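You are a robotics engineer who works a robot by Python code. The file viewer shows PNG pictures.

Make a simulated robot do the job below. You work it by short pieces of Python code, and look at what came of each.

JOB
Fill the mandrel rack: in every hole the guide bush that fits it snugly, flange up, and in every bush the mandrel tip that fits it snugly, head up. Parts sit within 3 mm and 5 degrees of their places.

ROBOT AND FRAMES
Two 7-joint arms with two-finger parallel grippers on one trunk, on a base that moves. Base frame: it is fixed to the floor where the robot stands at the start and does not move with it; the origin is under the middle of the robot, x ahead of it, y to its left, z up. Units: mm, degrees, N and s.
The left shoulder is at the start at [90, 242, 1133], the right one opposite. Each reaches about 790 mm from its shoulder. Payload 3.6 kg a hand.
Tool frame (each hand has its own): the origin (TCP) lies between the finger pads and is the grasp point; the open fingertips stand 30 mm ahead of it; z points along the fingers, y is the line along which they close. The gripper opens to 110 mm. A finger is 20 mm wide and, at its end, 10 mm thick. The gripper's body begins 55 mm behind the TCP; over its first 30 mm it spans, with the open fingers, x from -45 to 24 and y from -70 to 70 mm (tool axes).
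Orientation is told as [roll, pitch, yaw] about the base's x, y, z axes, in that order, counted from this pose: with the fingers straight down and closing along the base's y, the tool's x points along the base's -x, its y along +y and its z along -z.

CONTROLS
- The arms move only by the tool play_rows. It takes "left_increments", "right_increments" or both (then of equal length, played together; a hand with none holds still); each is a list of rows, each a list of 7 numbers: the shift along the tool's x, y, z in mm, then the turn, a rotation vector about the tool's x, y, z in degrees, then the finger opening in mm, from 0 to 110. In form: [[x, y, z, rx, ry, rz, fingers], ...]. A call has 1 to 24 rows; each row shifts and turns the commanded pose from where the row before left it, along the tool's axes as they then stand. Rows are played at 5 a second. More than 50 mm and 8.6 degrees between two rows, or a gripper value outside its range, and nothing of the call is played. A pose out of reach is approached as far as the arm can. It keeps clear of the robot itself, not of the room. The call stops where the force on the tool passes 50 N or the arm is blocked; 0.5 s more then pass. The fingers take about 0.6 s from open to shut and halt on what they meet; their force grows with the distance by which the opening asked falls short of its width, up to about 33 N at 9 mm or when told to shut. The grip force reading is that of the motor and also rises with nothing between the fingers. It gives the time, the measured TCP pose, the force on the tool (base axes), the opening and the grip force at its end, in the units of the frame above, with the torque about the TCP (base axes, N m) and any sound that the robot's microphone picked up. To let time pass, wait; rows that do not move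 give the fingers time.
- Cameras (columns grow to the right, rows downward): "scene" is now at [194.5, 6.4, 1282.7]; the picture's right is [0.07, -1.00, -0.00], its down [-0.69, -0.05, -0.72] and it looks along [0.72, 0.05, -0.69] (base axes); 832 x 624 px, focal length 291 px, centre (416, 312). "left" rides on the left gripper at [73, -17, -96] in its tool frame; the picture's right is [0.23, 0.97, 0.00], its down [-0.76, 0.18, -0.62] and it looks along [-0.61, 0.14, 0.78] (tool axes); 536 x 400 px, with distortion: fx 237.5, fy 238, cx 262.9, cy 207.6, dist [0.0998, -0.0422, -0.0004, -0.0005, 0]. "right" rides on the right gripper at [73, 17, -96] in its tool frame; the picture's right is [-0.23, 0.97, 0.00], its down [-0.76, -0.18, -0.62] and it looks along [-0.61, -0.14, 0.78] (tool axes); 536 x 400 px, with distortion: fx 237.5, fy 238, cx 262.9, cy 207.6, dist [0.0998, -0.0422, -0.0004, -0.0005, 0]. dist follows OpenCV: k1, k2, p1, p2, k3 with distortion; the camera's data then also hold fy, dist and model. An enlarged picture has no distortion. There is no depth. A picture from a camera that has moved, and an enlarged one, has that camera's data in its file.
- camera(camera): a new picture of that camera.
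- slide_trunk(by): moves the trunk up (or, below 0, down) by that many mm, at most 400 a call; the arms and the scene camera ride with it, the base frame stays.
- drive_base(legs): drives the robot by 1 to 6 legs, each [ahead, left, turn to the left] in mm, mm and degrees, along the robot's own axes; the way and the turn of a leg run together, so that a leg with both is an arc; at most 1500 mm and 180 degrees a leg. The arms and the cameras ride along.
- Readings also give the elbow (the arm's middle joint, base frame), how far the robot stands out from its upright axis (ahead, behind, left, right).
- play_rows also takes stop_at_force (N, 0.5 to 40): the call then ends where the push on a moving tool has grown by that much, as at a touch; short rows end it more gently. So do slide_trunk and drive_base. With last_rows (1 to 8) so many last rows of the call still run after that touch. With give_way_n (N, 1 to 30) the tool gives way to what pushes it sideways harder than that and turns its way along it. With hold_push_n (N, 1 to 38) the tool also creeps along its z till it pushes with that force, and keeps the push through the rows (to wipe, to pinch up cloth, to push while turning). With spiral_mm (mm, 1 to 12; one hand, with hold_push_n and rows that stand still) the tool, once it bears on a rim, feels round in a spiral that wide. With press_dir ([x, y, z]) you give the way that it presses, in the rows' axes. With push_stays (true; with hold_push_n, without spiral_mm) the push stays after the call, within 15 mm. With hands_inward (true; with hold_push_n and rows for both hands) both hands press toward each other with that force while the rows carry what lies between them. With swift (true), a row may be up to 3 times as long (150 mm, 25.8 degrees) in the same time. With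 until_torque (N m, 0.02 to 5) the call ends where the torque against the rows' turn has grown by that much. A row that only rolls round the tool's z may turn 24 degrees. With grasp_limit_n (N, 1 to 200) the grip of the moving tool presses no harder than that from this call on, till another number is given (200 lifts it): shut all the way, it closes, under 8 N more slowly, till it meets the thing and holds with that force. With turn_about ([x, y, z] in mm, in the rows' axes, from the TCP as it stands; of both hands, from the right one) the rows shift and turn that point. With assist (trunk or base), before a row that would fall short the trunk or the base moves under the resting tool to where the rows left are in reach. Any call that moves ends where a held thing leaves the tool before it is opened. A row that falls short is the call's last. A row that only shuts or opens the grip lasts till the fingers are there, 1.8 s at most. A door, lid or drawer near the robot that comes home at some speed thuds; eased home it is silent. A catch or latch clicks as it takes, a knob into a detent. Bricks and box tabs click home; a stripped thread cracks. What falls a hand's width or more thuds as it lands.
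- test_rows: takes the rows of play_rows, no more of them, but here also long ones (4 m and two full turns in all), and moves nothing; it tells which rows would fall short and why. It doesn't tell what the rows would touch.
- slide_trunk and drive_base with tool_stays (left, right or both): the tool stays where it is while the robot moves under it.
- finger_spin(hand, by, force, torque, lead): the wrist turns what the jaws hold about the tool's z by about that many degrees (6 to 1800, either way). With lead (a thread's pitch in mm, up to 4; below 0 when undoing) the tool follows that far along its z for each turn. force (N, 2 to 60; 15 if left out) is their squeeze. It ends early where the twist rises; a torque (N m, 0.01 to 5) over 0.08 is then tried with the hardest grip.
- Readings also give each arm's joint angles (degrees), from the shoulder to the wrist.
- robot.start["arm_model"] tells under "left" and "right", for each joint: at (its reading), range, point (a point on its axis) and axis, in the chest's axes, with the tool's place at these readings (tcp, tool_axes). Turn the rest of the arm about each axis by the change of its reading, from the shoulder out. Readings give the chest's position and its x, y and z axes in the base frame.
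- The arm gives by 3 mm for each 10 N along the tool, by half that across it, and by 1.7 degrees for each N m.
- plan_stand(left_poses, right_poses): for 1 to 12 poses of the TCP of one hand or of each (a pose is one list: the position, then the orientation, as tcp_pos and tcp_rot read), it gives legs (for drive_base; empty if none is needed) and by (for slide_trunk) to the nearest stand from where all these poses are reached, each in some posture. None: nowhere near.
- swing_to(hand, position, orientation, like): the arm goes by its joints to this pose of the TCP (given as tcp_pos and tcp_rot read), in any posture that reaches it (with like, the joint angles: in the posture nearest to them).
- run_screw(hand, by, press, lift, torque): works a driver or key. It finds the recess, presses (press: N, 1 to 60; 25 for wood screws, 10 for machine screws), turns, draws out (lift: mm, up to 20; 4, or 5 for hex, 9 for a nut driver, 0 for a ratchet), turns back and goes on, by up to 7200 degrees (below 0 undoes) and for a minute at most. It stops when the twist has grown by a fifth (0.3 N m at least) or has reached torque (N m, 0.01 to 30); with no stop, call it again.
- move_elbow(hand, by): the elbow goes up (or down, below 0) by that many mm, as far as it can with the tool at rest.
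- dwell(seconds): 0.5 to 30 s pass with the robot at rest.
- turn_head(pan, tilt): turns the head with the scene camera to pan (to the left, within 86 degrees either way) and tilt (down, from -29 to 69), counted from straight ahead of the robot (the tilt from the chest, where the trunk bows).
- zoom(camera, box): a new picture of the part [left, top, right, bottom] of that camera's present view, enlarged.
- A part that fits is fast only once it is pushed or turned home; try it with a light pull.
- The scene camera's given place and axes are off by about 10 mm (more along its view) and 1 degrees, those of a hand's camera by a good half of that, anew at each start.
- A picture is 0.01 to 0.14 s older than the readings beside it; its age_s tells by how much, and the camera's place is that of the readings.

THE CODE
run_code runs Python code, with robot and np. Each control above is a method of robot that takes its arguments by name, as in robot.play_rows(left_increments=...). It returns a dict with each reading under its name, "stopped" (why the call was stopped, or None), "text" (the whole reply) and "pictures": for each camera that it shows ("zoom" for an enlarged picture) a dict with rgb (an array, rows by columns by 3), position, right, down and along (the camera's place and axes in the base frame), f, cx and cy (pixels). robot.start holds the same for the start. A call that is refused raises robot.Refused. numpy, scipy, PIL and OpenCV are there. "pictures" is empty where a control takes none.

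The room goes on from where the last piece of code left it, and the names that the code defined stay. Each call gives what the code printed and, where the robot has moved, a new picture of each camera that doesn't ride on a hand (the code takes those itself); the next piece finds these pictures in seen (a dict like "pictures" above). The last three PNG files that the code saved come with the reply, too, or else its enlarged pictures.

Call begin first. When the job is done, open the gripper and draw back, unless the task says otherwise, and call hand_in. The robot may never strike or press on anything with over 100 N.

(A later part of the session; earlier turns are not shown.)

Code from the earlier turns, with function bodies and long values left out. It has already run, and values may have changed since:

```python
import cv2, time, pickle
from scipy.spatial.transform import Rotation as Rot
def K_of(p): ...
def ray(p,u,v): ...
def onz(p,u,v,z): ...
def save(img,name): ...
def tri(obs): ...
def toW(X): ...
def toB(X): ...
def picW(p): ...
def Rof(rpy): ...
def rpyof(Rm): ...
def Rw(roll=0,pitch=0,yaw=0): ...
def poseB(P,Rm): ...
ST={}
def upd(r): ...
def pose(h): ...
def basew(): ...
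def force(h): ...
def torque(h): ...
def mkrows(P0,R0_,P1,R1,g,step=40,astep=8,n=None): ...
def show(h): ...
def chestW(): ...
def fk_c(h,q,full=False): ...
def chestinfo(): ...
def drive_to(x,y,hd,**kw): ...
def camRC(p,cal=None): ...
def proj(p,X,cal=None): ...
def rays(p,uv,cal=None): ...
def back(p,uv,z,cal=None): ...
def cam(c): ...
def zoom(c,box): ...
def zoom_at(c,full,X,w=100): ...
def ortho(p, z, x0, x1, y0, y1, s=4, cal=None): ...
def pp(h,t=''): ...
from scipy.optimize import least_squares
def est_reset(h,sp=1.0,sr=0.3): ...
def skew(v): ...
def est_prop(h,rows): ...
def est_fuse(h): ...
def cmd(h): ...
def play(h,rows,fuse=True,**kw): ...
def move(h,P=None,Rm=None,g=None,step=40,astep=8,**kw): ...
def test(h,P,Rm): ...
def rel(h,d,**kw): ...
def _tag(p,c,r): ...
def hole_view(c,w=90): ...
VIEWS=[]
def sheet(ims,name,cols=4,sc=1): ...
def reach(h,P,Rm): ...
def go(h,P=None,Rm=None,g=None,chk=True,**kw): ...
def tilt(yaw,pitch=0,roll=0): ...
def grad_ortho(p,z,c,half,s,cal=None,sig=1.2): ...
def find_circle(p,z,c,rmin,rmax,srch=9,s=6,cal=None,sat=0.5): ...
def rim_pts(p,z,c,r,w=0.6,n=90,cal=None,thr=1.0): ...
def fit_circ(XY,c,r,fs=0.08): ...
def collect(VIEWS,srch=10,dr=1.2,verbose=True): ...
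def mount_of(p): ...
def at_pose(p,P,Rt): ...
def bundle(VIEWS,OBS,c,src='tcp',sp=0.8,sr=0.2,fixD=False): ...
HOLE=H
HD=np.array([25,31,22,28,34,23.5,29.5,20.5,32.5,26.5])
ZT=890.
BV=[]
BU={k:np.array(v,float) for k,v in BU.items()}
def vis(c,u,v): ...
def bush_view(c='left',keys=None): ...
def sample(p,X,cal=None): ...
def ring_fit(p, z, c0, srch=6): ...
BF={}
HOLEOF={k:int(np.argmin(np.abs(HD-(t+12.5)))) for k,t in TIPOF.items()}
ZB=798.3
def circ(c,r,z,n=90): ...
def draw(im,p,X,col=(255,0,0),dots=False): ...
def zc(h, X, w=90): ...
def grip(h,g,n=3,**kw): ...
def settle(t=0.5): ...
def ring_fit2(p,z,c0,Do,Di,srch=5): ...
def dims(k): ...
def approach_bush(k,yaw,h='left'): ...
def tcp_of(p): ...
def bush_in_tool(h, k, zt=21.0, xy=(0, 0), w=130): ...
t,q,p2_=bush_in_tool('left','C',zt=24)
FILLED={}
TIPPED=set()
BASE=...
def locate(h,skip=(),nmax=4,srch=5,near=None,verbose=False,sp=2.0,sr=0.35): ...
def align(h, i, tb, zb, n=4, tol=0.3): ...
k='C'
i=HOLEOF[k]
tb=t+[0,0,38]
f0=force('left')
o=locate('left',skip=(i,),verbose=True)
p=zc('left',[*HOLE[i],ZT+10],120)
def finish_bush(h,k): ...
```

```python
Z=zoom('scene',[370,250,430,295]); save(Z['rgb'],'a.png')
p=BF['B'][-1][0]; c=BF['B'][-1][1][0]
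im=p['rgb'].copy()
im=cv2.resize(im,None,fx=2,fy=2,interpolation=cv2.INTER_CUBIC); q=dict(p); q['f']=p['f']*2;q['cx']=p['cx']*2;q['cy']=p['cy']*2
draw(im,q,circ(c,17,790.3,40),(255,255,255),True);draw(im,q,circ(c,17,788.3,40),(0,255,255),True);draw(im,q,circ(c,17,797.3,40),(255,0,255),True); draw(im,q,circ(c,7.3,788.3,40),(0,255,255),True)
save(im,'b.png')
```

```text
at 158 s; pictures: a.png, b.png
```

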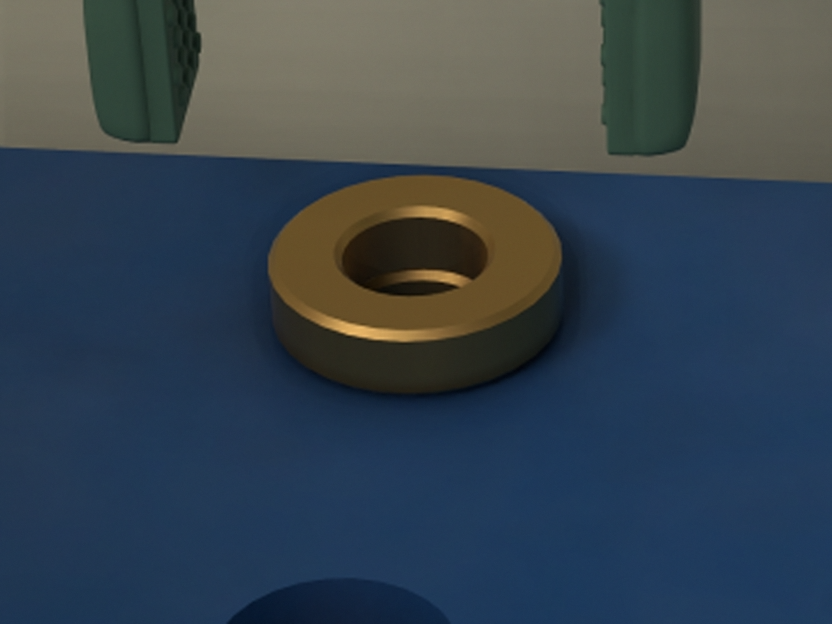

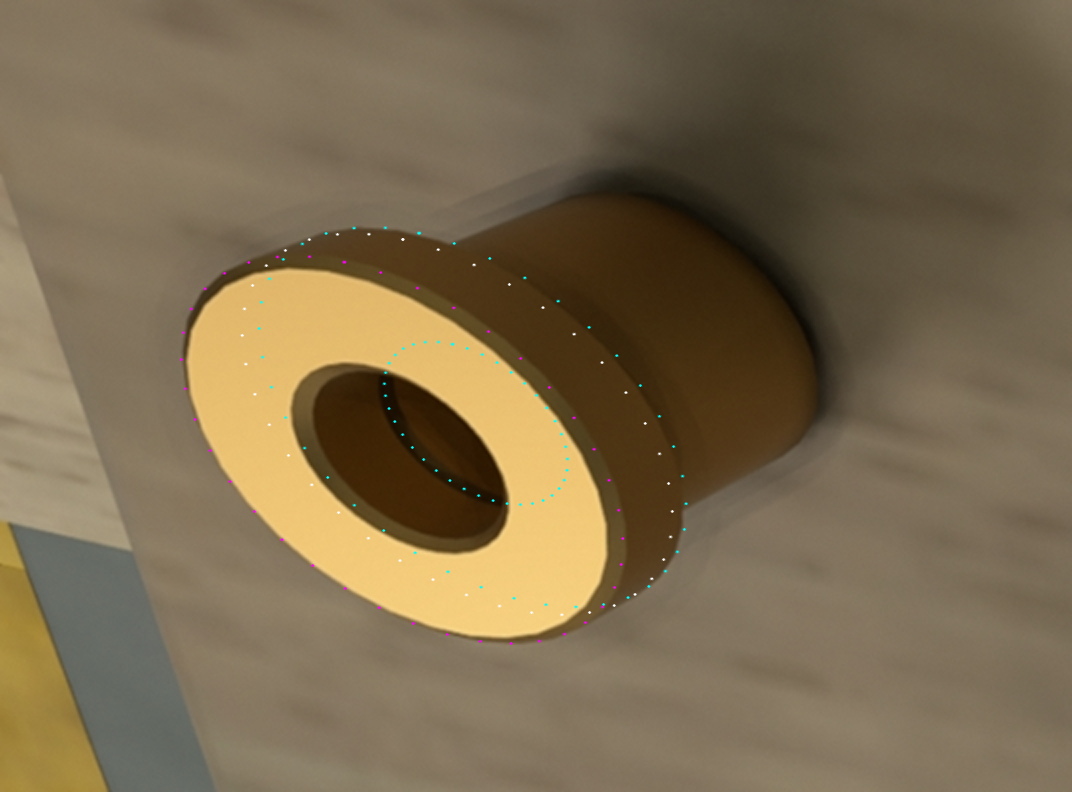

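```python
FL=10.
def locate(h,skip=(),nmax=4,srch=5,verbose=False,sp=2.0,sr=0.35):
    P0,R0_=cmd(h); F=at_pose(BASE[h],P0,R0_); cand=[]
    for i in range(10):
        if i in skip or i in TIPPED: continue
        z=ZT+FL if i in FILLED else ZT; X=np.r_[HOLE[i],z]; Rm,C=camRC(F); Y=(X-C)@Rm
        if Y[2]<0.55*np.linalg.norm(Y): continue
        u,v=proj(F,X)[0]
        if vis(h,u,v): cand.append((np.linalg.norm(X-C),i,X))
    cand.sort(key=lambda t:t[0]); feats=[]; pics=[]
    for _,i,X in cand:
        if len(feats)>=nmax: break
        p=zc(h,X,120 if i in FILLED else 100); pics.append(p)
        if i in FILLED:
            o=ring_fit2(p,X[2],X[:2],*dims(FILLED[i]),srch=srch)
            if o is None or o[2]<0.4: continue
            c,s=o[0],o[1]
        else:
            c,r,sc=find_circle(p,ZT,X[:2],HD[i]/2-0.4,HD[i]/2+0.4,srch=srch)
            uv=rim_pts(p,ZT,c,r)
            if len(uv)<50 or sc<0.42: continue
            c,r,res=fit_circ(back(p,uv,ZT),c,r)
            if (np.abs(res)<0.2).sum()<50: continue
            s=2*r/HD[i]
        C=camRC(p)[1]; feats.append((i,R0_.T@(np.r_[c,X[2]]-C),R0_.T@(C-P0),s,X))
    locate.pics=pics
    if not feats: return None
    def f(x):
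        Rt=Rot.from_rotvec(np.radians(x[3:])).as_matrix()@R0_; P=P0+x[:3]; res=[x/([sp]*3+[sr]*3)]
        for i,d,ct,s,X in feats:
            C=P+Rt@ct; D=Rt@d; lam=(X[2]-C[2])/D[2]; Y=C+lam*D
            res.append((Y[:2]-X[:2])/(0.2 if i in FILLED else 0.07)); res.append([(lam*s-1)/0.003])
        return np.concatenate(res)
    s=least_squares(f,np.zeros(6),loss='soft_l1',f_scale=2); x=s.x
    if verbose: print('  locate',[t[0] for t in feats],'dev',x,'res',np.abs(s.fun[6:]).max().round(1))
    return P0+x[:3],Rot.from_rotvec(np.radians(x[3:])).as_matrix()@R0_
def finish_bush(h,k,ztop=21.):
    i=HOLEOF[k]
    P=cmd(h)[0]; r=move(h,[P[0],P[1],ZT+FL+ztop+0.7],step=5,stop_at_force=8,fuse=False); settle(); show(h)
    if r['stopped'] and pose(h)[0][2]>ZT+FL+ztop+4: raise RuntimeError('bush not down')
    grip(h,dims(k)[0]+2+14,3); settle()
    rel(h,[0,0,30],step=15); settle()
    o=locate(h,skip=(i,),verbose=True)
    p=zc(h,[*HOLE[i],ZT+6],110)
    if o is not None: p=at_pose(p,*o)
    FILLED[i]=k; finish_bush.p=p
    rf=ring_fit2(p,ZT+FL,HOLE[i],*dims(k)); C=camRC(p)[1]; Y=C+(np.r_[rf[0],ZT+FL]-C)/rf[1]
    print('seated',k,Y-np.r_[HOLE[i],ZT+FL],rf[2])
def pick_bush(k,yaw=180,h='left'):
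    Rm=Rw(0,0,yaw); Do,Di=dims(k)
    P=cmd(h)[0]
    if P[2]<965: go(h,[P[0],P[1],970])
    go(h,[*BU[k],970],Rm,g=Do+2+24)
    go(h,[*BU[k],850],Rm); settle()
    p=zc(h,[*BU[k],ZB-5],120); o=ring_fit2(p,ZB,BU[k],Do,Di,srch=8); print(k,BU[k],o)
    assert o is not None and o[2]>0.4
    r=go(h,[*o[0],819.5],Rm,step=12); settle()
    for it in range(3):
        t,q,p=bush_in_tool(h,k); print('  in tool',t,q)
        assert q>0.35
        if abs(t[0])<1.5 and abs(t[1])<0.9 and abs(t[2]-21)<1.3: break
        move(h,cmd(h)[0]+cmd(h)[1]@(t-[0,0,21])*0.8,fuse=False); settle()
    grip(h,Do+2+6,1); grip(h,0,3,grasp_limit_n=20); settle()
    rel(h,[0,0,30],step=10); settle(); show(h)
    assert abs(ST[h+'_finger_gap']-(Do+2))<2
    t,q,p=bush_in_tool(h,k,zt=22,w=140); print('  held',t,q); pick_bush.p=p
    assert q>0.3 and np.abs(t-[0,0,21]).max()<3
    go(h,cmd(h)[0]*[1,1,0]+[0,0,990])
    return t
def enter(h,i,tb,depth=6,fmax=5):
    settle(); f0=force(h); z0=ZT+tb[2]
    for s in range(20):
        if cmd(h)[0][2]<z0-depth: return True
        rel(h,[0,0,-1.5],fuse=False); settle(); f=force(h)-f0
        if f[2]>fmax: print('  contact',cmd(h)[0],pose(h)[0],f); return False
def place_bush(k,t,yaw=180,h='left'):
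    i=HOLEOF[k]; tb=t+[0,0,38]; Rm=Rw(0,0,yaw); off=(Rm@tb)[:2]
    go(h,[*(HOLE[i]-off),990],Rm); go(h,[*(HOLE[i]-off),ZT+tb[2]+4],Rm,step=15)
    for att in range(3):
        e=align(h,i,tb,ZT+3,n=3,tol=0.55)
        if enter(h,i,tb): break
        rel(h,[0,0,5],fuse=False)
    else: raise RuntimeError('no entry')
    finish_bush(h,k,t[2])
t=pick_bush('A'); place_bush('A',t); sheet([pick_bush.p['rgb'],finish_bush.p['rgb']],'a.png',2)
```

```text
A [914.29 424.93] (array([915.01, 422.04]), np.float64(0.9860709774209258), np.float64(0.9666666666666667))
  in tool [-1.91  0.94 21.35] 0.8166666666666667
  in tool [ 0.69 -0.43 20.75] 0.6722222222222223
left P [913.67 420.66 848.2 ] rpy [  -0.3   -0.1 -179.8] F [ 0.43  0.13 -1.6 ] T [0.01 0.02 0.  ] gap 36.0 gf 17.6
  held [ 1.21 -0.05 20.72] 0.40555555555555556
  locate [1, 5, 2, 7] dev [-1.12  0.69 -0.29  0.15 -0.01  0.15] res 1.6
  err [ 1.14 -0.93 -0.76]
  locate [1, 5, 2, 7] dev [-0.57  0.32 -0.46  0.14 -0.03  0.14] res 1.6
  err [-0.58  0.37 -0.59]
  locate [1, 5, 2, 7] dev [-0.54 -0.34 -0.6   0.15 -0.01  0.14] res 1.6
  err [-0.12  0.72 -0.45]
MOVE left stopped: stopped in row 5 (left hand): the force on the tool changed by as much as was asked; the commanded pose now lies on the row's line, as far along as the tool got
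left P [751.53  83.21 921.3 ] rpy [  -0.4   -0.1 -180. ] F [0.79 7.05 0.1 ] T [ 0.18 -0.02 -0.02] gap 36.0 gf 18.2
  locate [1, 5, 2, 7] dev [ 0.75 -0.41  0.29 -0.07  0.18 -0.11] res 1.7
seated A [-0.22 -0.36 -0.19] 0.9666666666666667
at 192 s; pictures: scene, a.png
```

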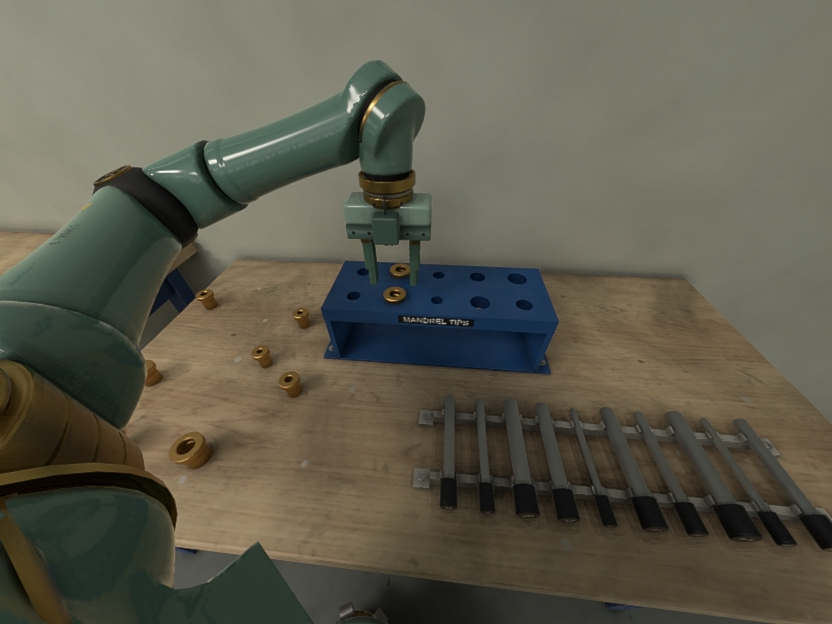

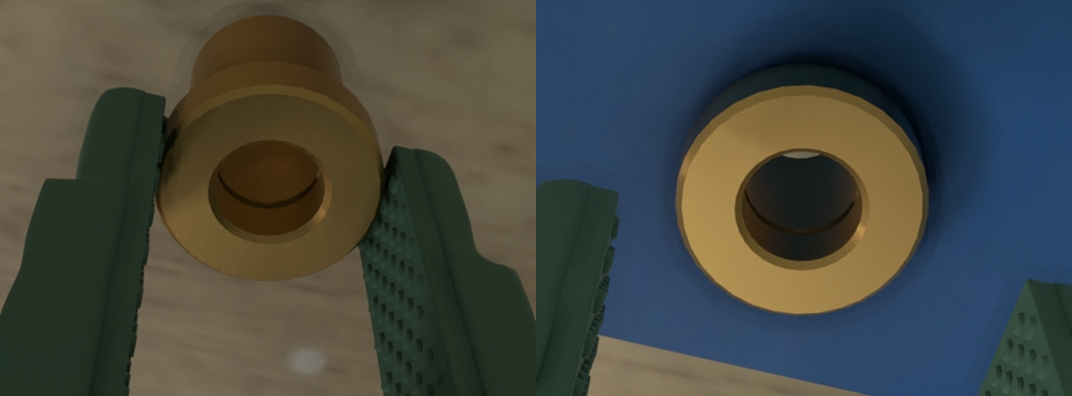

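```python
ims=[]
for k in 'BG':
    t=pick_bush(k); place_bush(k,t); ims+=[pick_bush.p['rgb'],finish_bush.p['rgb']]
sheet(ims,'a.png',4,0.7)
```

```text
B [858.46 533.1 ] (array([856.89, 529.56]), np.float64(1.0041942170969191), np.float64(0.9722222222222222))
  in tool [ 1.97 -0.63 20.51] 0.7944444444444444
  in tool [-0.14  0.03 20.43] 0.9111111111111111
left P [857.93 528.96 847.5 ] rpy [   0.     0.1 -180. ] F [ 0.36  0.06 -1.8 ] T [ 0.01 -0.04  0.01] gap 33.2 gf 17.2
  held [ 0.66 -0.03 19.72] 0.3888888888888889
  locate [4, 8, 7] dev [ 2.01 -0.69  0.17  0.08 -0.05 -0.05] res 0.8
  err [-2.43  0.74 -1.16]
  locate [4, 8, 7] dev [ 2.04 -0.86 -0.03  0.07 -0.04 -0.03] res 0.8
  err [-0.02  0.19 -0.96]
left P [ 747.01 -125.99  919.7 ] rpy [   0.2    0.1 -179.9] F [ 4.12 -1.62  0.6 ] T [-0.04 -0.13 -0.01] gap 33.5 gf 19.7
  locate [4, 8, 7] dev [ 0.8  -0.1  -0.96 -0.22 -0.11  0.1 ] res 1.5
seated B [-0.42  0.15 -0.15] 0.85
G [702.95 328.53] (array([703.94, 326.98]), np.float64(1.005773944468656), np.float64(0.6111111111111112))
  in tool [-0.54 -0.3  20.07] 0.7055555555555556
left P [706.2  327.08 849.3 ] rpy [   0.2   -0.1 -179.9] F [-0.16 -0.56 -1.3 ] T [-0.03  0.04 -0.01] gap 28.6 gf 19.4
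  held [-0.32  0.01 20.11] 0.5388888888888889
  locate [1, 3, 0, 6] dev [ 1.39 -0.18  0.1  -0.21  0.15  0.15] res 1.6
  err [-1.37  0.45 -1.  ]
  locate [1, 3, 0, 6] dev [ 1.22 -0.13  0.06 -0.21  0.14  0.15] res 1.7
  err [ 0.16 -0.06 -0.96]
left P [824.57  12.15 920.2 ] rpy [   0.3    0.1 -179.9] F [ 2.22 -1.34  0.  ] T [-0.02 -0.08  0.04] gap 28.6 gf 19.5
  locate [1, 3, 0, 6] dev [ 0.16 -0.07  0.24  0.23  0.13  0.09] res 1.7
seated G [-0.32  0.21 -0.03] 0.9111111111111111
at 260 s; pictures: scene, a.png
```

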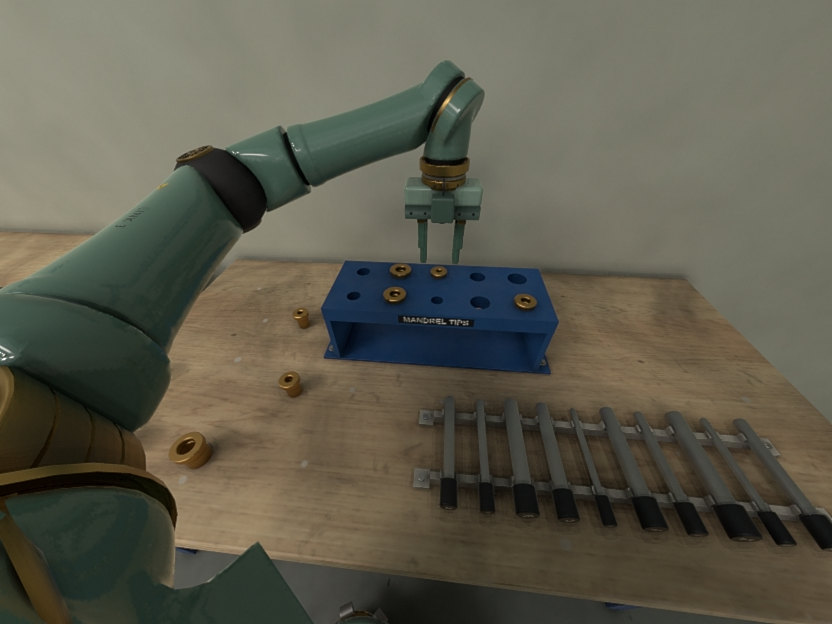

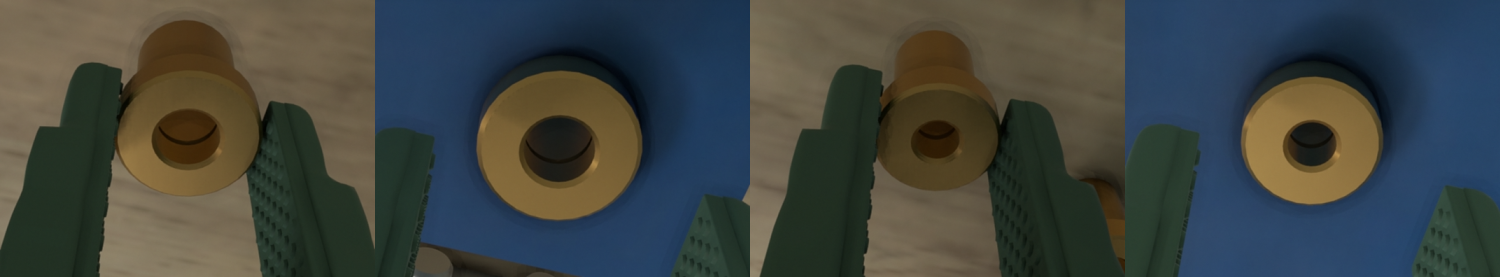

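```python
def grid(im,x1,y1,s,step=50):
    im=im.copy()
    for x in range(int(x1//step*step),int(x1-im.shape[0]/s),-step):
        r=int((x1-x)*s); cv2.line(im,(0,r),(im.shape[1],r),(255,255,255),1); cv2.putText(im,str(x),(2,r-2),0,0.4,(255,255,0),1)
    for y in range(int(y1//step*step),int(y1-im.shape[1]/s),-step):
        c=int((y1-y)*s); cv2.line(im,(c,0),(c,im.shape[0]),(255,255,255),1); cv2.putText(im,str(y),(c+2,12),0,0.4,(255,255,0),1)
    return im
a=grid(ortho(VIEWS[0]['full'],890,680,920,-220,260,2),920,260,2)
b=grid(ortho(BV[1],760,880,1120,140,620,2),1120,620,2)
save(np.vstack([a,b]),'a.png')
for k in 'IHDJEF':
    print(k,test('left',[*BU[k],970],Rw(0,0,180))['text'][:150])
print(ST['stands out'])
```

```text
I every row is in reach
H every row is in reach
D every row is in reach
J every row is in reach
E left hand would fall short: row 14 (row 14: joint 2, 6 at its end (1 is at the shoulder); short by 31.0 mm and 0.0 degrees; another posture of the arm
F left hand would fall short: row 9, 10, 11, 12 (row 9: joint 4 at its end (1 is at the shoulder); short by 24.0 mm and 0.0 degrees; the last pose is in
[663.0, 276.0, 525.0, 594.0]
at 260 s; pictures: scene, a.png
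```

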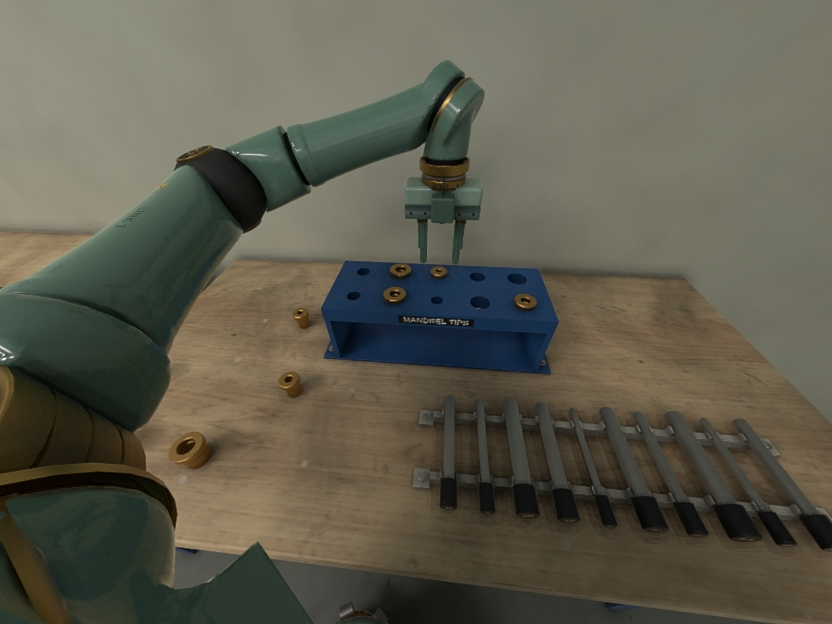

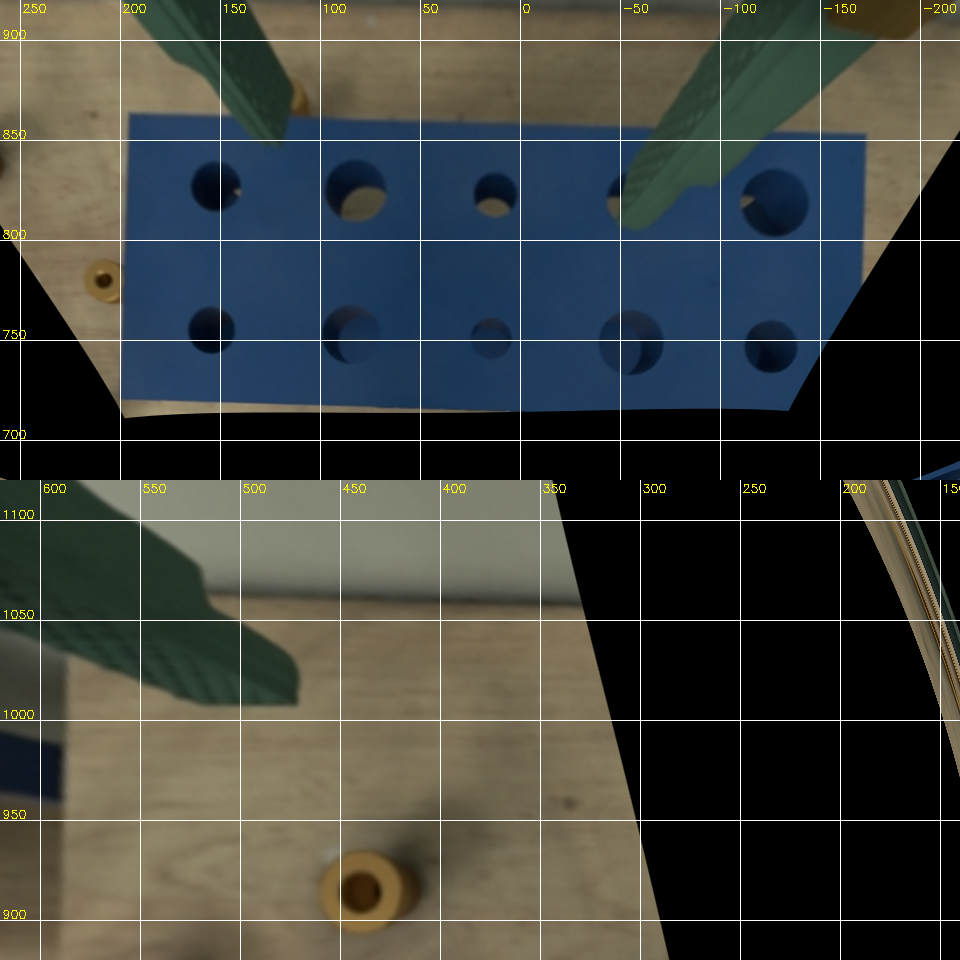

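```python
F=at_pose(BASE['left'],np.zeros(3),np.eye(3))
print(back(F,np.array([(130,385),(735,475)])/1.6,-55))
ims=[]
for k in 'IHD':
    t=pick_bush(k); place_bush(k,t); ims+=[pick_bush.p['rgb'],finish_bush.p['rgb']]
sheet(ims,'a.png',6,0.55)
```

```text
[[ 21.   -56.51 -55.  ]
 [ 21.19  57.18 -55.  ]]
I [808.24 293.2 ] (array([807.54, 290.32]), np.float64(1.004712941579537), np.float64(0.7388888888888889))
  in tool [-0.06 -0.91 21.59] 0.7055555555555556
  in tool [-0.07  0.42 20.9 ] 0.7222222222222222
left P [808.97 290.1  849.3 ] rpy [ -0.1   0.  179.9] F [ 0.06 -0.36 -2.  ] T [-0.03  0.02  0.03] gap 30.3 gf 17.9
  held [-0.37  0.08 21.01] 0.6888888888888889
  locate [0, 1, 6, 7] dev [-0.03  0.87 -0.52 -0.01 -0.01  0.03] res 1.7
  err [ 0.08 -0.91 -0.55]
  locate [0, 1, 6, 7] dev [ 0.17 -0.56 -0.41 -0.02 -0.01  0.01] res 1.8
  err [-0.21  1.45 -0.67]
  locate [0, 1, 6, 7] dev [ 0.25 -0.22 -1.32 -0.    0.    0.02] res 1.7
  err [-0.11 -0.08  0.25]
left P [755.73 153.96 921.5 ] rpy [   0.    -0.1 -180. ] F [-2.22 -3.04 -0.8 ] T [-0.05  0.07  0.  ] gap 30.2 gf 18.1
  locate [0, 1, 6, 7] dev [ 1.6   0.64 -1.03 -0.08  0.05  0.02] res 1.8
seated I [ 0.22  0.23 -0.56] 0.9666666666666667
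H [648.43 253.36] (array([648.84, 250.11]), np.float64(1.0010099961104337), np.float64(0.6333333333333333))
  in tool [-0.73 -1.06 20.57] 0.5611111111111111
  in tool [-0.45 -0.04 20.53] 0.5222222222222223
left P [648.   251.16 850.6 ] rpy [  -0.2    0.2 -180. ] F [-0.37 -0.48 -2.2 ] T [-0.01 -0.04 -0.02] gap 32.0 gf 19.7
  held [ 0.05 -0.07 20.76] 0.65
numpy/_core/fromnumeric.py:3860: RuntimeWarning: Mean of empty slice.
  return _methods._mean(a, axis=axis, dtype=dtype,
numpy/_core/_methods.py:136: RuntimeWarning: invalid value encountered in divide
  ret = um.true_divide(
  locate [1, 5, 2, 7] dev [ 0.65 -0.71 -0.45  0.12  0.12 -0.06] res 1.8
  err [-0.5   0.78 -0.52]
  locate [1, 5, 2, 7] dev [ 0.6  -0.81  0.5   0.13  0.1  -0.05] res 1.7
  err [ 0.02  0.1  -1.47]
left P [827.11 151.58 921.4 ] rpy [ -0.1   0.1 179.9] F [ 1.  -1.8  0.5] T [-0.03  0.   -0.02] gap 32.0 gf 19.4
  locate [1, 5, 2, 7] dev [ 0.75 -0.94  0.58  0.13  0.07 -0.07] res 1.7
seated H [0.32 0.61 0.25] 0.9833333333333333
D [656.37 517.09] (array([656.34, 511.87]), np.float64(1.0078655469473616), np.float64(0.8333333333333334))
  in tool [-1.31 -2.61 20.13] 0.6611111111111111
  in tool [-0.65 -0.32 20.45] 0.7166666666666667
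left P [656.78 514.69 850.3 ] rpy [   0.1   -0.3 -180. ] F [-0.19  0.64 -1.4 ] T [0.01 0.01 0.02] gap 34.4 gf 20.0
  held [-0.61  0.02 20.49] 0.6222222222222222
  locate [2, 4, 1, 8] dev [ 0.15 -0.18 -0.56  0.17  0.12 -0.16] res 0.6
  err [ 0.14  0.09 -0.31]
left P [822.82 -59.18 921.4 ] rpy [   0.1   -0.1 -180. ] F [-1.23 -0.74  0.1 ] T [ 0.    0.04 -0.02] gap 34.6 gf 19.5
  locate [2, 4, 1, 8] dev [ 1.97  0.7  -0.62  0.17  0.17 -0.23] res 0.5
seated D [ 0.32 -0.22 -0.19] 0.9277777777777778
at 349 s; pictures: scene, a.png
```

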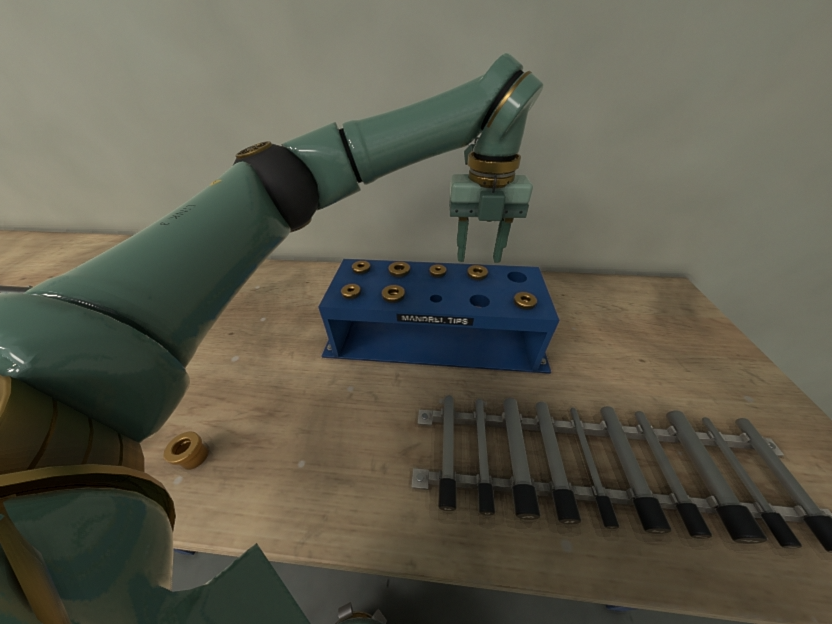

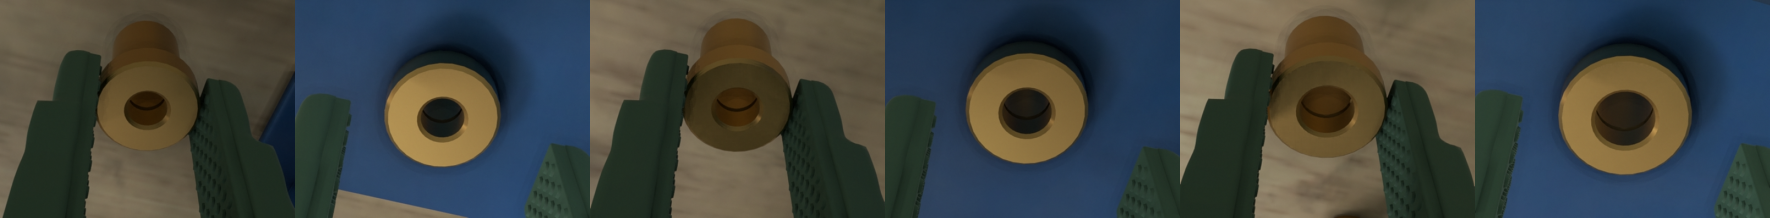

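```python
go('left',[820,-20,990],Rw(0,0,180)); go('left',[850,100,990],Rw(0,0,270))
t=pick_bush('J',yaw=270); ims=[pick_bush.p['rgb']]
go('left',[830,80,990],Rw(0,0,270))
place_bush('J',t,yaw=180); ims.append(finish_bush.p['rgb'])
sheet(ims,'a.png',2,0.8)
```

```text
J [944.45 160.65] (array([941.94, 160.56]), np.float64(0.9953155871357194), np.float64(0.8222222222222222))
  in tool [-0.53  1.27 20.92] 0.9333333333333333
  in tool [-0.19  0.83 21.34] 0.9388888888888889
left P [944.03 159.86 848.8 ] rpy [  0.    0.  -89.8] F [-0.3  -0.42 -0.9 ] T [-0.01  0.01  0.03] gap 27.2 gf 18.1
  held [-0.51  0.07 20.9 ] 0.6666666666666666
  locate [2, 6, 3, 8] dev [-0.06  2.28  0.04  0.21  0.05 -0.08] res 1.7
  err [ 0.14 -2.69 -1.02]
  locate [2, 6, 3, 8] dev [ 0.67  1.64  0.03  0.21  0.04 -0.07] res 1.7
  err [-0.73  0.65 -1.  ]
  locate [2, 6, 3, 8] dev [ 0.77  0.72 -0.91  0.22  0.04 -0.08] res 1.7
  err [-0.25  1.04 -0.06]
left P [750.51  12.42 921.  ] rpy [  -0.2    0.2 -179.9] F [1.84 2.14 2.3 ] T [ 0.05 -0.07  0.01] gap 27.6 gf 18.5
  locate [2, 6, 3, 8] dev [ 0.85  0.45  0.09  0.31  0.12 -0.09] res 1.7
seated J [-0.03 -0.45  0.14] 0.8777777777777778
at 383 s; pictures: scene, a.png
```

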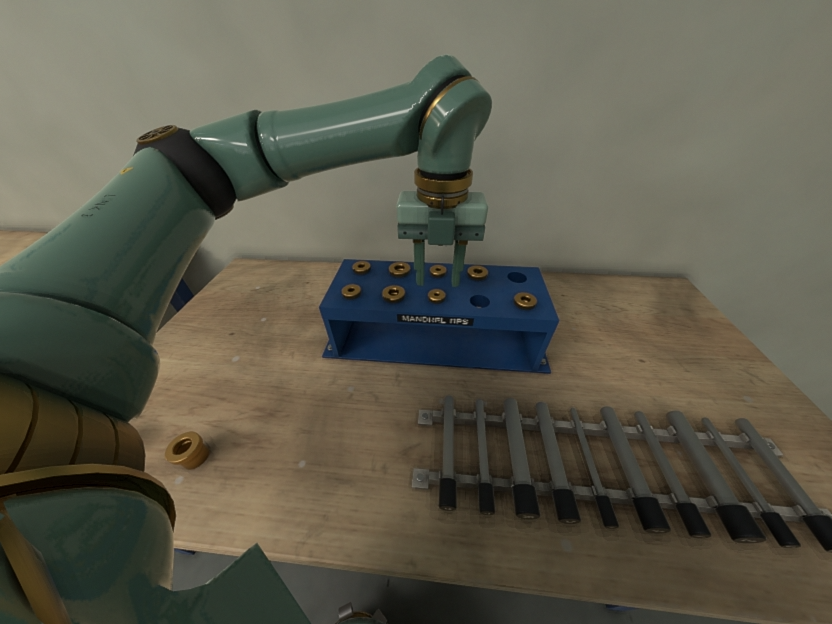

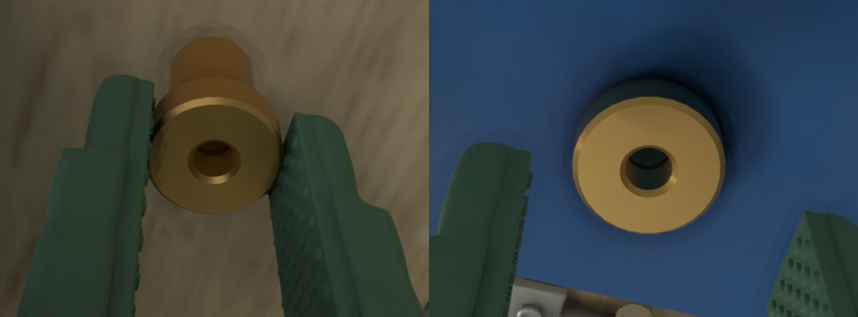

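```python
go('left',[750,0,990]); TV=[]
for P,o in [([620,-60,960],(0,0,180)),([600,-230,960],(0,0,180))]:
    try: go('left',P,Rw(*o))
    except RuntimeError as e: print(e); continue
    settle(); F=cam('left'); TV.append({'full':F,'z':[zoom('left',b) for b in ([60,20,300,200],[220,20,460,200])]})
    print(ST['left_joint angles'],toW(ST['left_elbow']))
sheet([v['full']['rgb'] for v in TV]+[z['rgb'] for v in TV for z in v['z']],'a.png',2,1.3)
```

```text
[114.2, 36.2, -79.2, 115.3, -122.7, 126.4, 71.0] [ 714.07  206.07 1089.1 ]
[116.3, 5.6, -84.2, 77.0, -124.4, 122.0, 65.3] [ 657.96   50.49 1101.8 ]
at 388 s; pictures: scene, a.png
```

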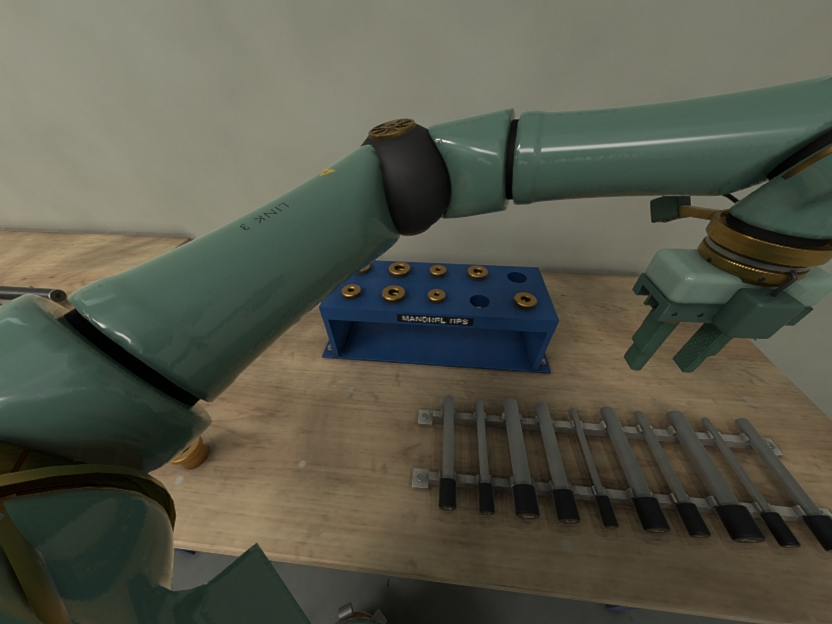

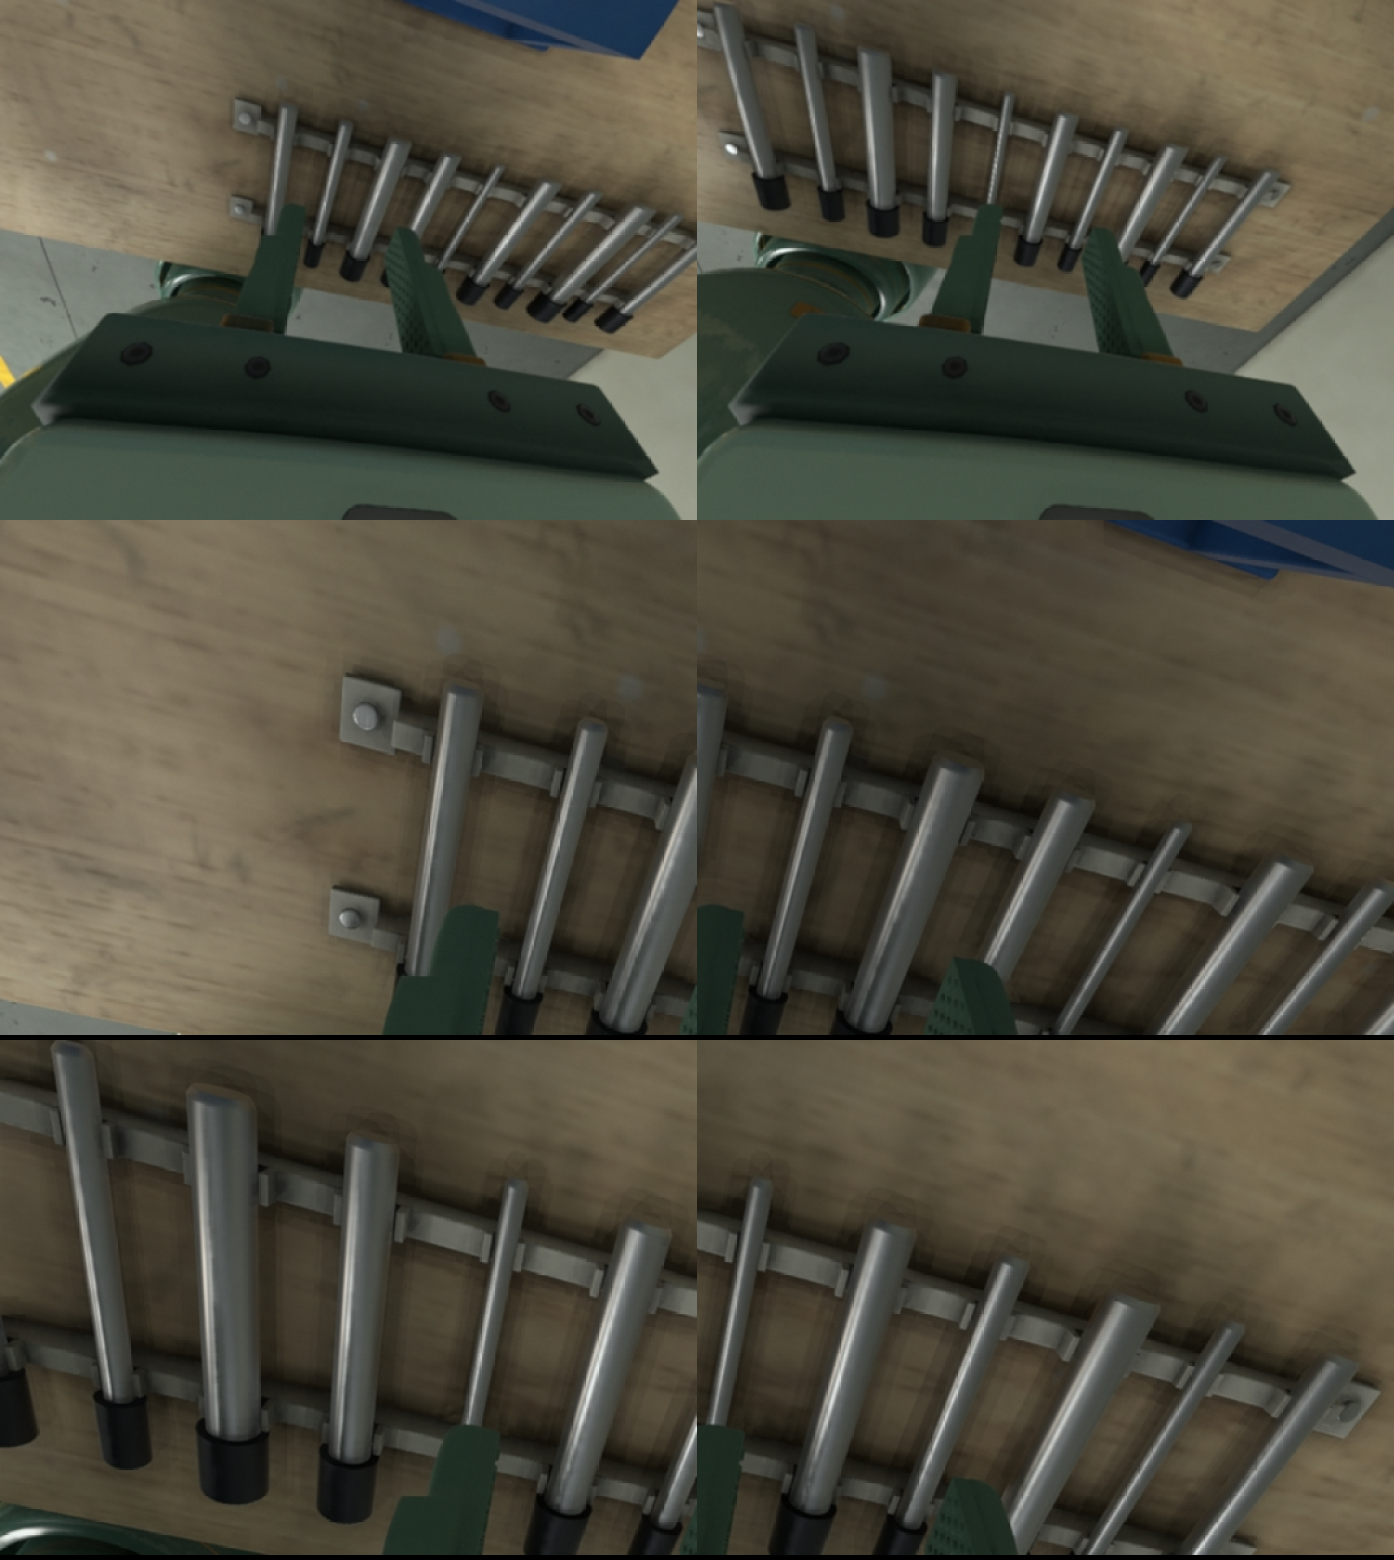

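```python
a=[grid(ortho(z,785,460,660,-300,40,3),660,40,3,20) for z in (TV[0]['z'][1],TV[1]['z'][0])]
save(np.vstack(a),'a.png')
go('left',[680,50,1000],Rw(0,0,180))
def drive(x,y,hd):
    drive_to(x,y,hd); est_reset('left',2.5,0.4); est_reset('right',2.5,0.4)
drive(165,-30,-20); show('left'); show('right')
for P in [[*BU['E'],970],[*BU['F'],970],[*HOLE[4],990]]: print(test('left',P,Rw(0,0,180))['text'][:200])
```

```text
drive None [164.12 -27.37 -20.2 ]
left P [675.21  56.67 999.  ] rpy [   0.2    0.1 -165. ] F [-0.04  1.06  0.  ] T [-0.01  0.03 -0.03] gap 42.4 gf 0.1
right P [ 401.04 -432.62 1051.1 ] rpy [  0.    0.  -19.9] F [-0.4   0.72  0.  ] T [-0.01  0.    0.  ] gap 110.0 gf 0.1
every row is in reach
every row is in reach
every row is in reach
at 393 s; pictures: scene, a.png
```

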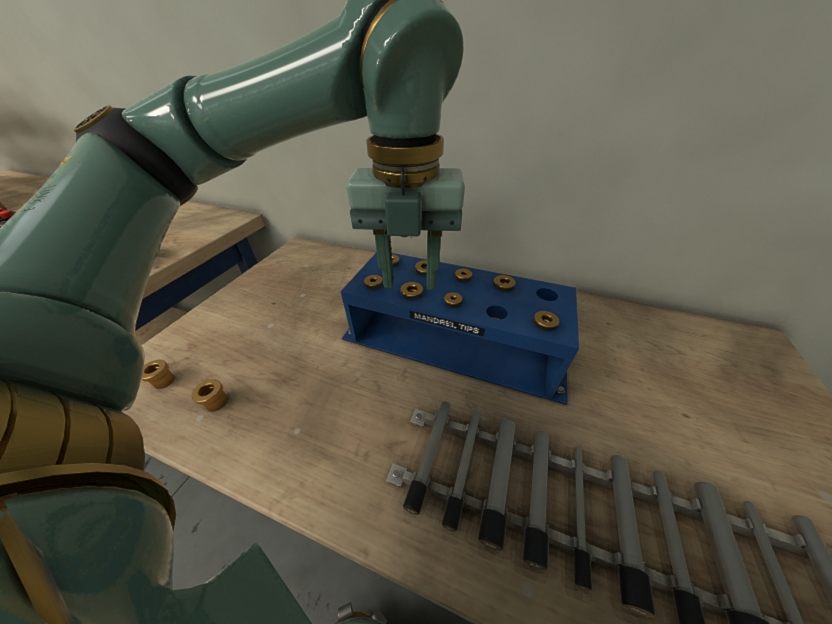

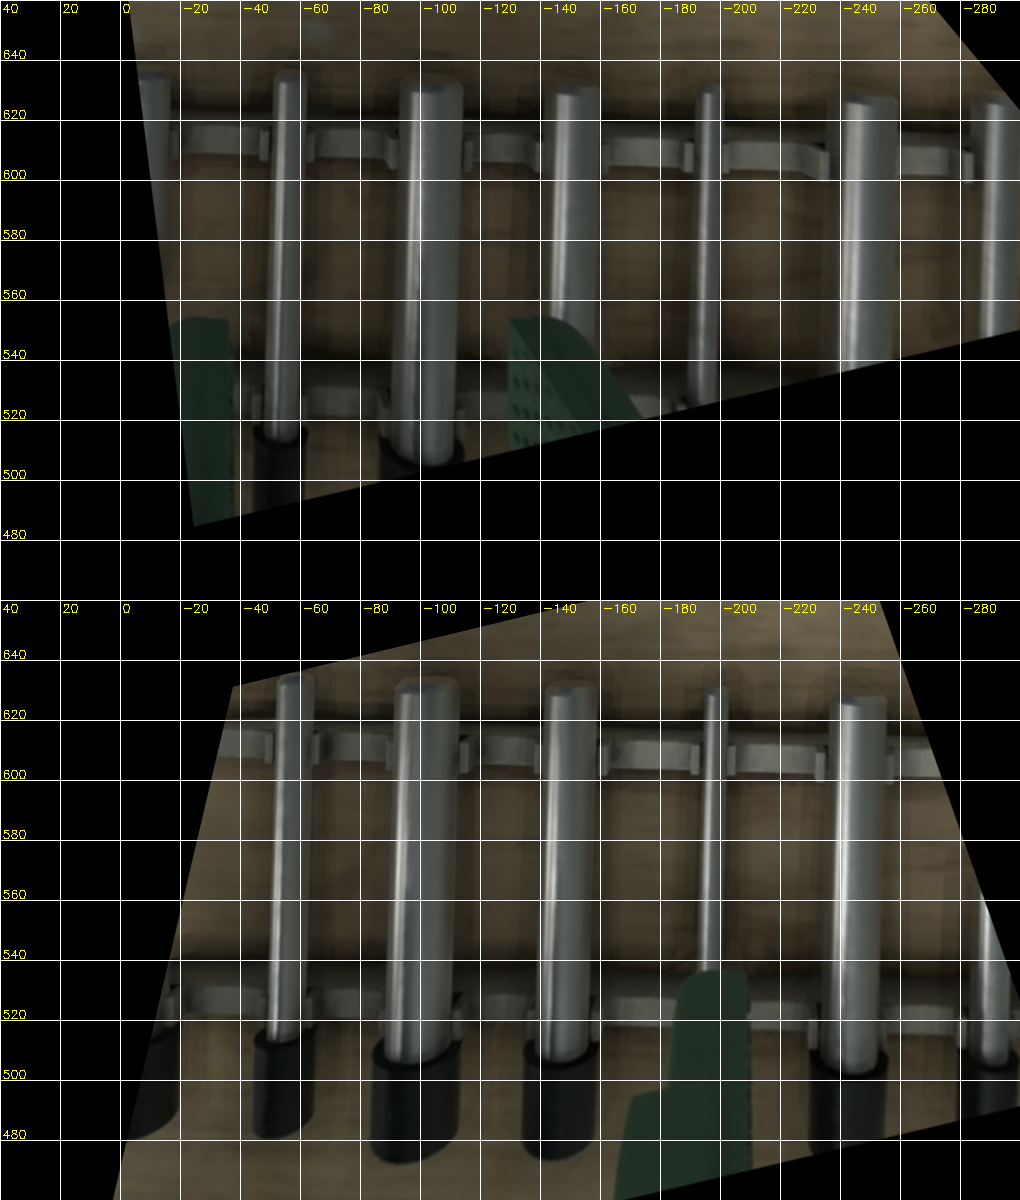

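```python
go('left',[770,-40,975],Rw(0,0,180)); go('left',[765,-30,965]); settle()
o=locate('left',verbose=True,srch=10,sp=6,sr=1,nmax=6); show('left'); print(o[0],rpyof(o[1]))
```

```text
locate [2, 3, 7, 8, 6, 4] dev [ 0.58  0.29  0.27  0.11  0.25 -0.22] res 2.2
left P [764.77 -29.06 964.1 ] rpy [ -0.2  -0.2 179.6] F [0.07 0.07 0.3 ] T [ 0.01 -0.01  0.  ] gap 42.4 gf 0.0
[765.51 -29.49 965.05] [ -0.19  -0.33 179.63]
at 397 s; pictures: scene, 966_zoom.png, 967_zoom.png, 968_zoom.png
```

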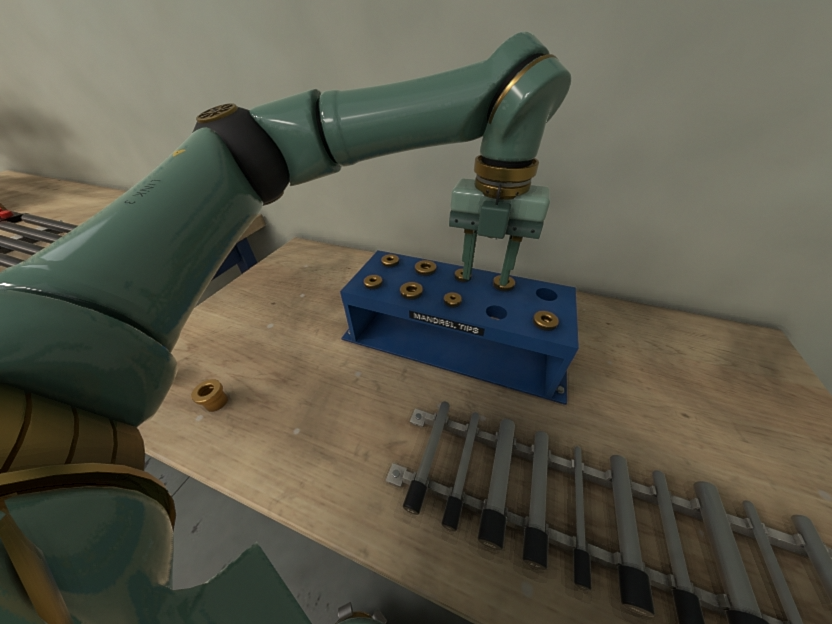

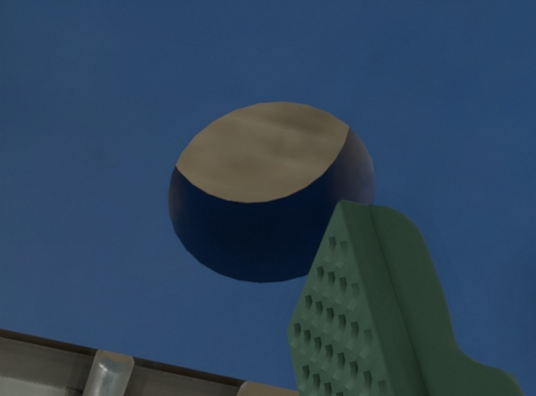

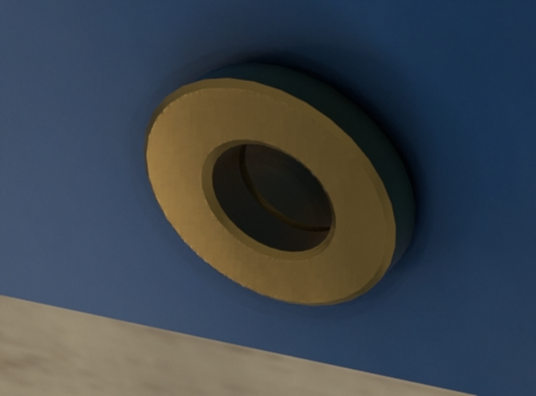

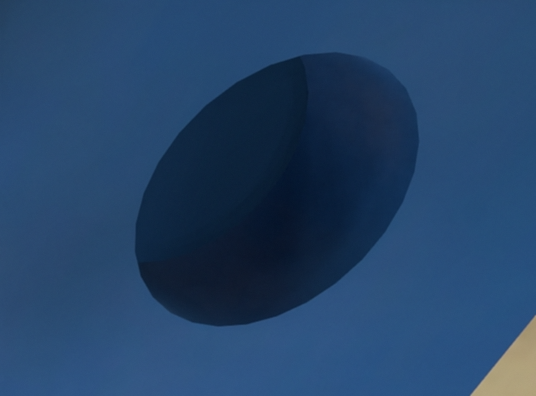

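```python
ims=[]
for k in 'FE':
    t=pick_bush(k); print(ST['left_joint angles'],toW(ST['left_elbow'])); place_bush(k,t); ims+=[pick_bush.p['rgb'],finish_bush.p['rgb']]
sheet(ims,'a.png',4,0.7)
```

```text
F [534.16 351.84] (array([531.94, 349.59]), np.float64(1.0074353857356078), np.float64(0.6444444444444445))
  in tool [-0.45 -0.3  21.61] 0.5388888888888889
left P [534.12 348.62 848.8 ] rpy [ -0.3  -0.3 179.7] F [-0.86 -0.26 -1.3 ] T [-0.   -0.03  0.  ] gap 41.0 gf 18.4
  held [-0.33 -0.   20.59] 0.6
[103.2, 129.3, -55.5, 133.1, -122.1, 143.1, -27.7] [ 288.88  455.65 1070.7 ]
  locate [3, 2, 9, 8] dev [ 1.95  0.07 -1.58  0.13  0.07  0.01] res 2.1
  err [-1.98 -0.29  0.58]
  locate [3, 2, 9, 8] dev [ 1.75  0.77 -1.56  0.14  0.07  0.02] res 2.1
  err [ 0.19 -0.7   0.56]
  locate [3, 2, 9, 8] dev [ 1.36  0.58 -0.99  0.16  0.07  0.01] res 2.0
  err [ 0.44  0.03 -0.01]
left P [ 818.39 -128.23  920.7 ] rpy [  -0.1    0.1 -179.9] F [-0.3  -0.56 -1.3 ] T [ 0.01 -0.02 -0.01] gap 41.0 gf 18.5
  locate [3, 2, 9, 8] dev [ 1.75 -1.87 -0.16  0.15  0.14  0.02] res 2.2
seated F [-0.39 -0.36  0.02] 0.8833333333333333
E [535.65 473.69] (array([535.79, 469.09]), np.float64(0.9998354847284543), np.float64(0.9055555555555556))
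  in tool [ 0.47 -0.71 21.  ] 0.6555555555555556
left P [533.54 469.89 849.  ] rpy [  -0.2   -0.3 -179.8] F [-0.28  0.01 -2.  ] T [ 0.02 -0.04  0.  ] gap 39.6 gf 19.9
  held [ 0.78  0.01 21.6 ] 0.40555555555555556
EST reset left [-3.61 -2.65 -2.7   0.19  0.27  0.17]
[98.5, 134.5, -62.6, 112.1, -126.8, 135.9, -49.8] [ 262.7   448.62 1093.9 ]
  locate [3, 7, 4, 9] dev [ 0.08  0.22  0.57  0.36  0.16 -0.23] res 2.7
  err [ 0.06 -0.78 -1.77]
  locate [3, 7, 4, 9] dev [ 0.4  -0.   -0.22  0.35  0.16 -0.24] res 2.7
  err [-0.32  0.24  0.79]
left P [748.43 -55.78 922.9 ] rpy [ -0.2  -0.1 179.7] F [-1.73 -1.08 -1.8 ] T [-0.05  0.06  0.03] gap 39.6 gf 19.5
  locate [3, 7, 4, 9] dev [ 0.79  0.64  0.4   0.32  0.22 -0.22] res 2.6
seated E [0.29 0.24 0.02] 0.9444444444444444
at 465 s; pictures: scene, a.png
```

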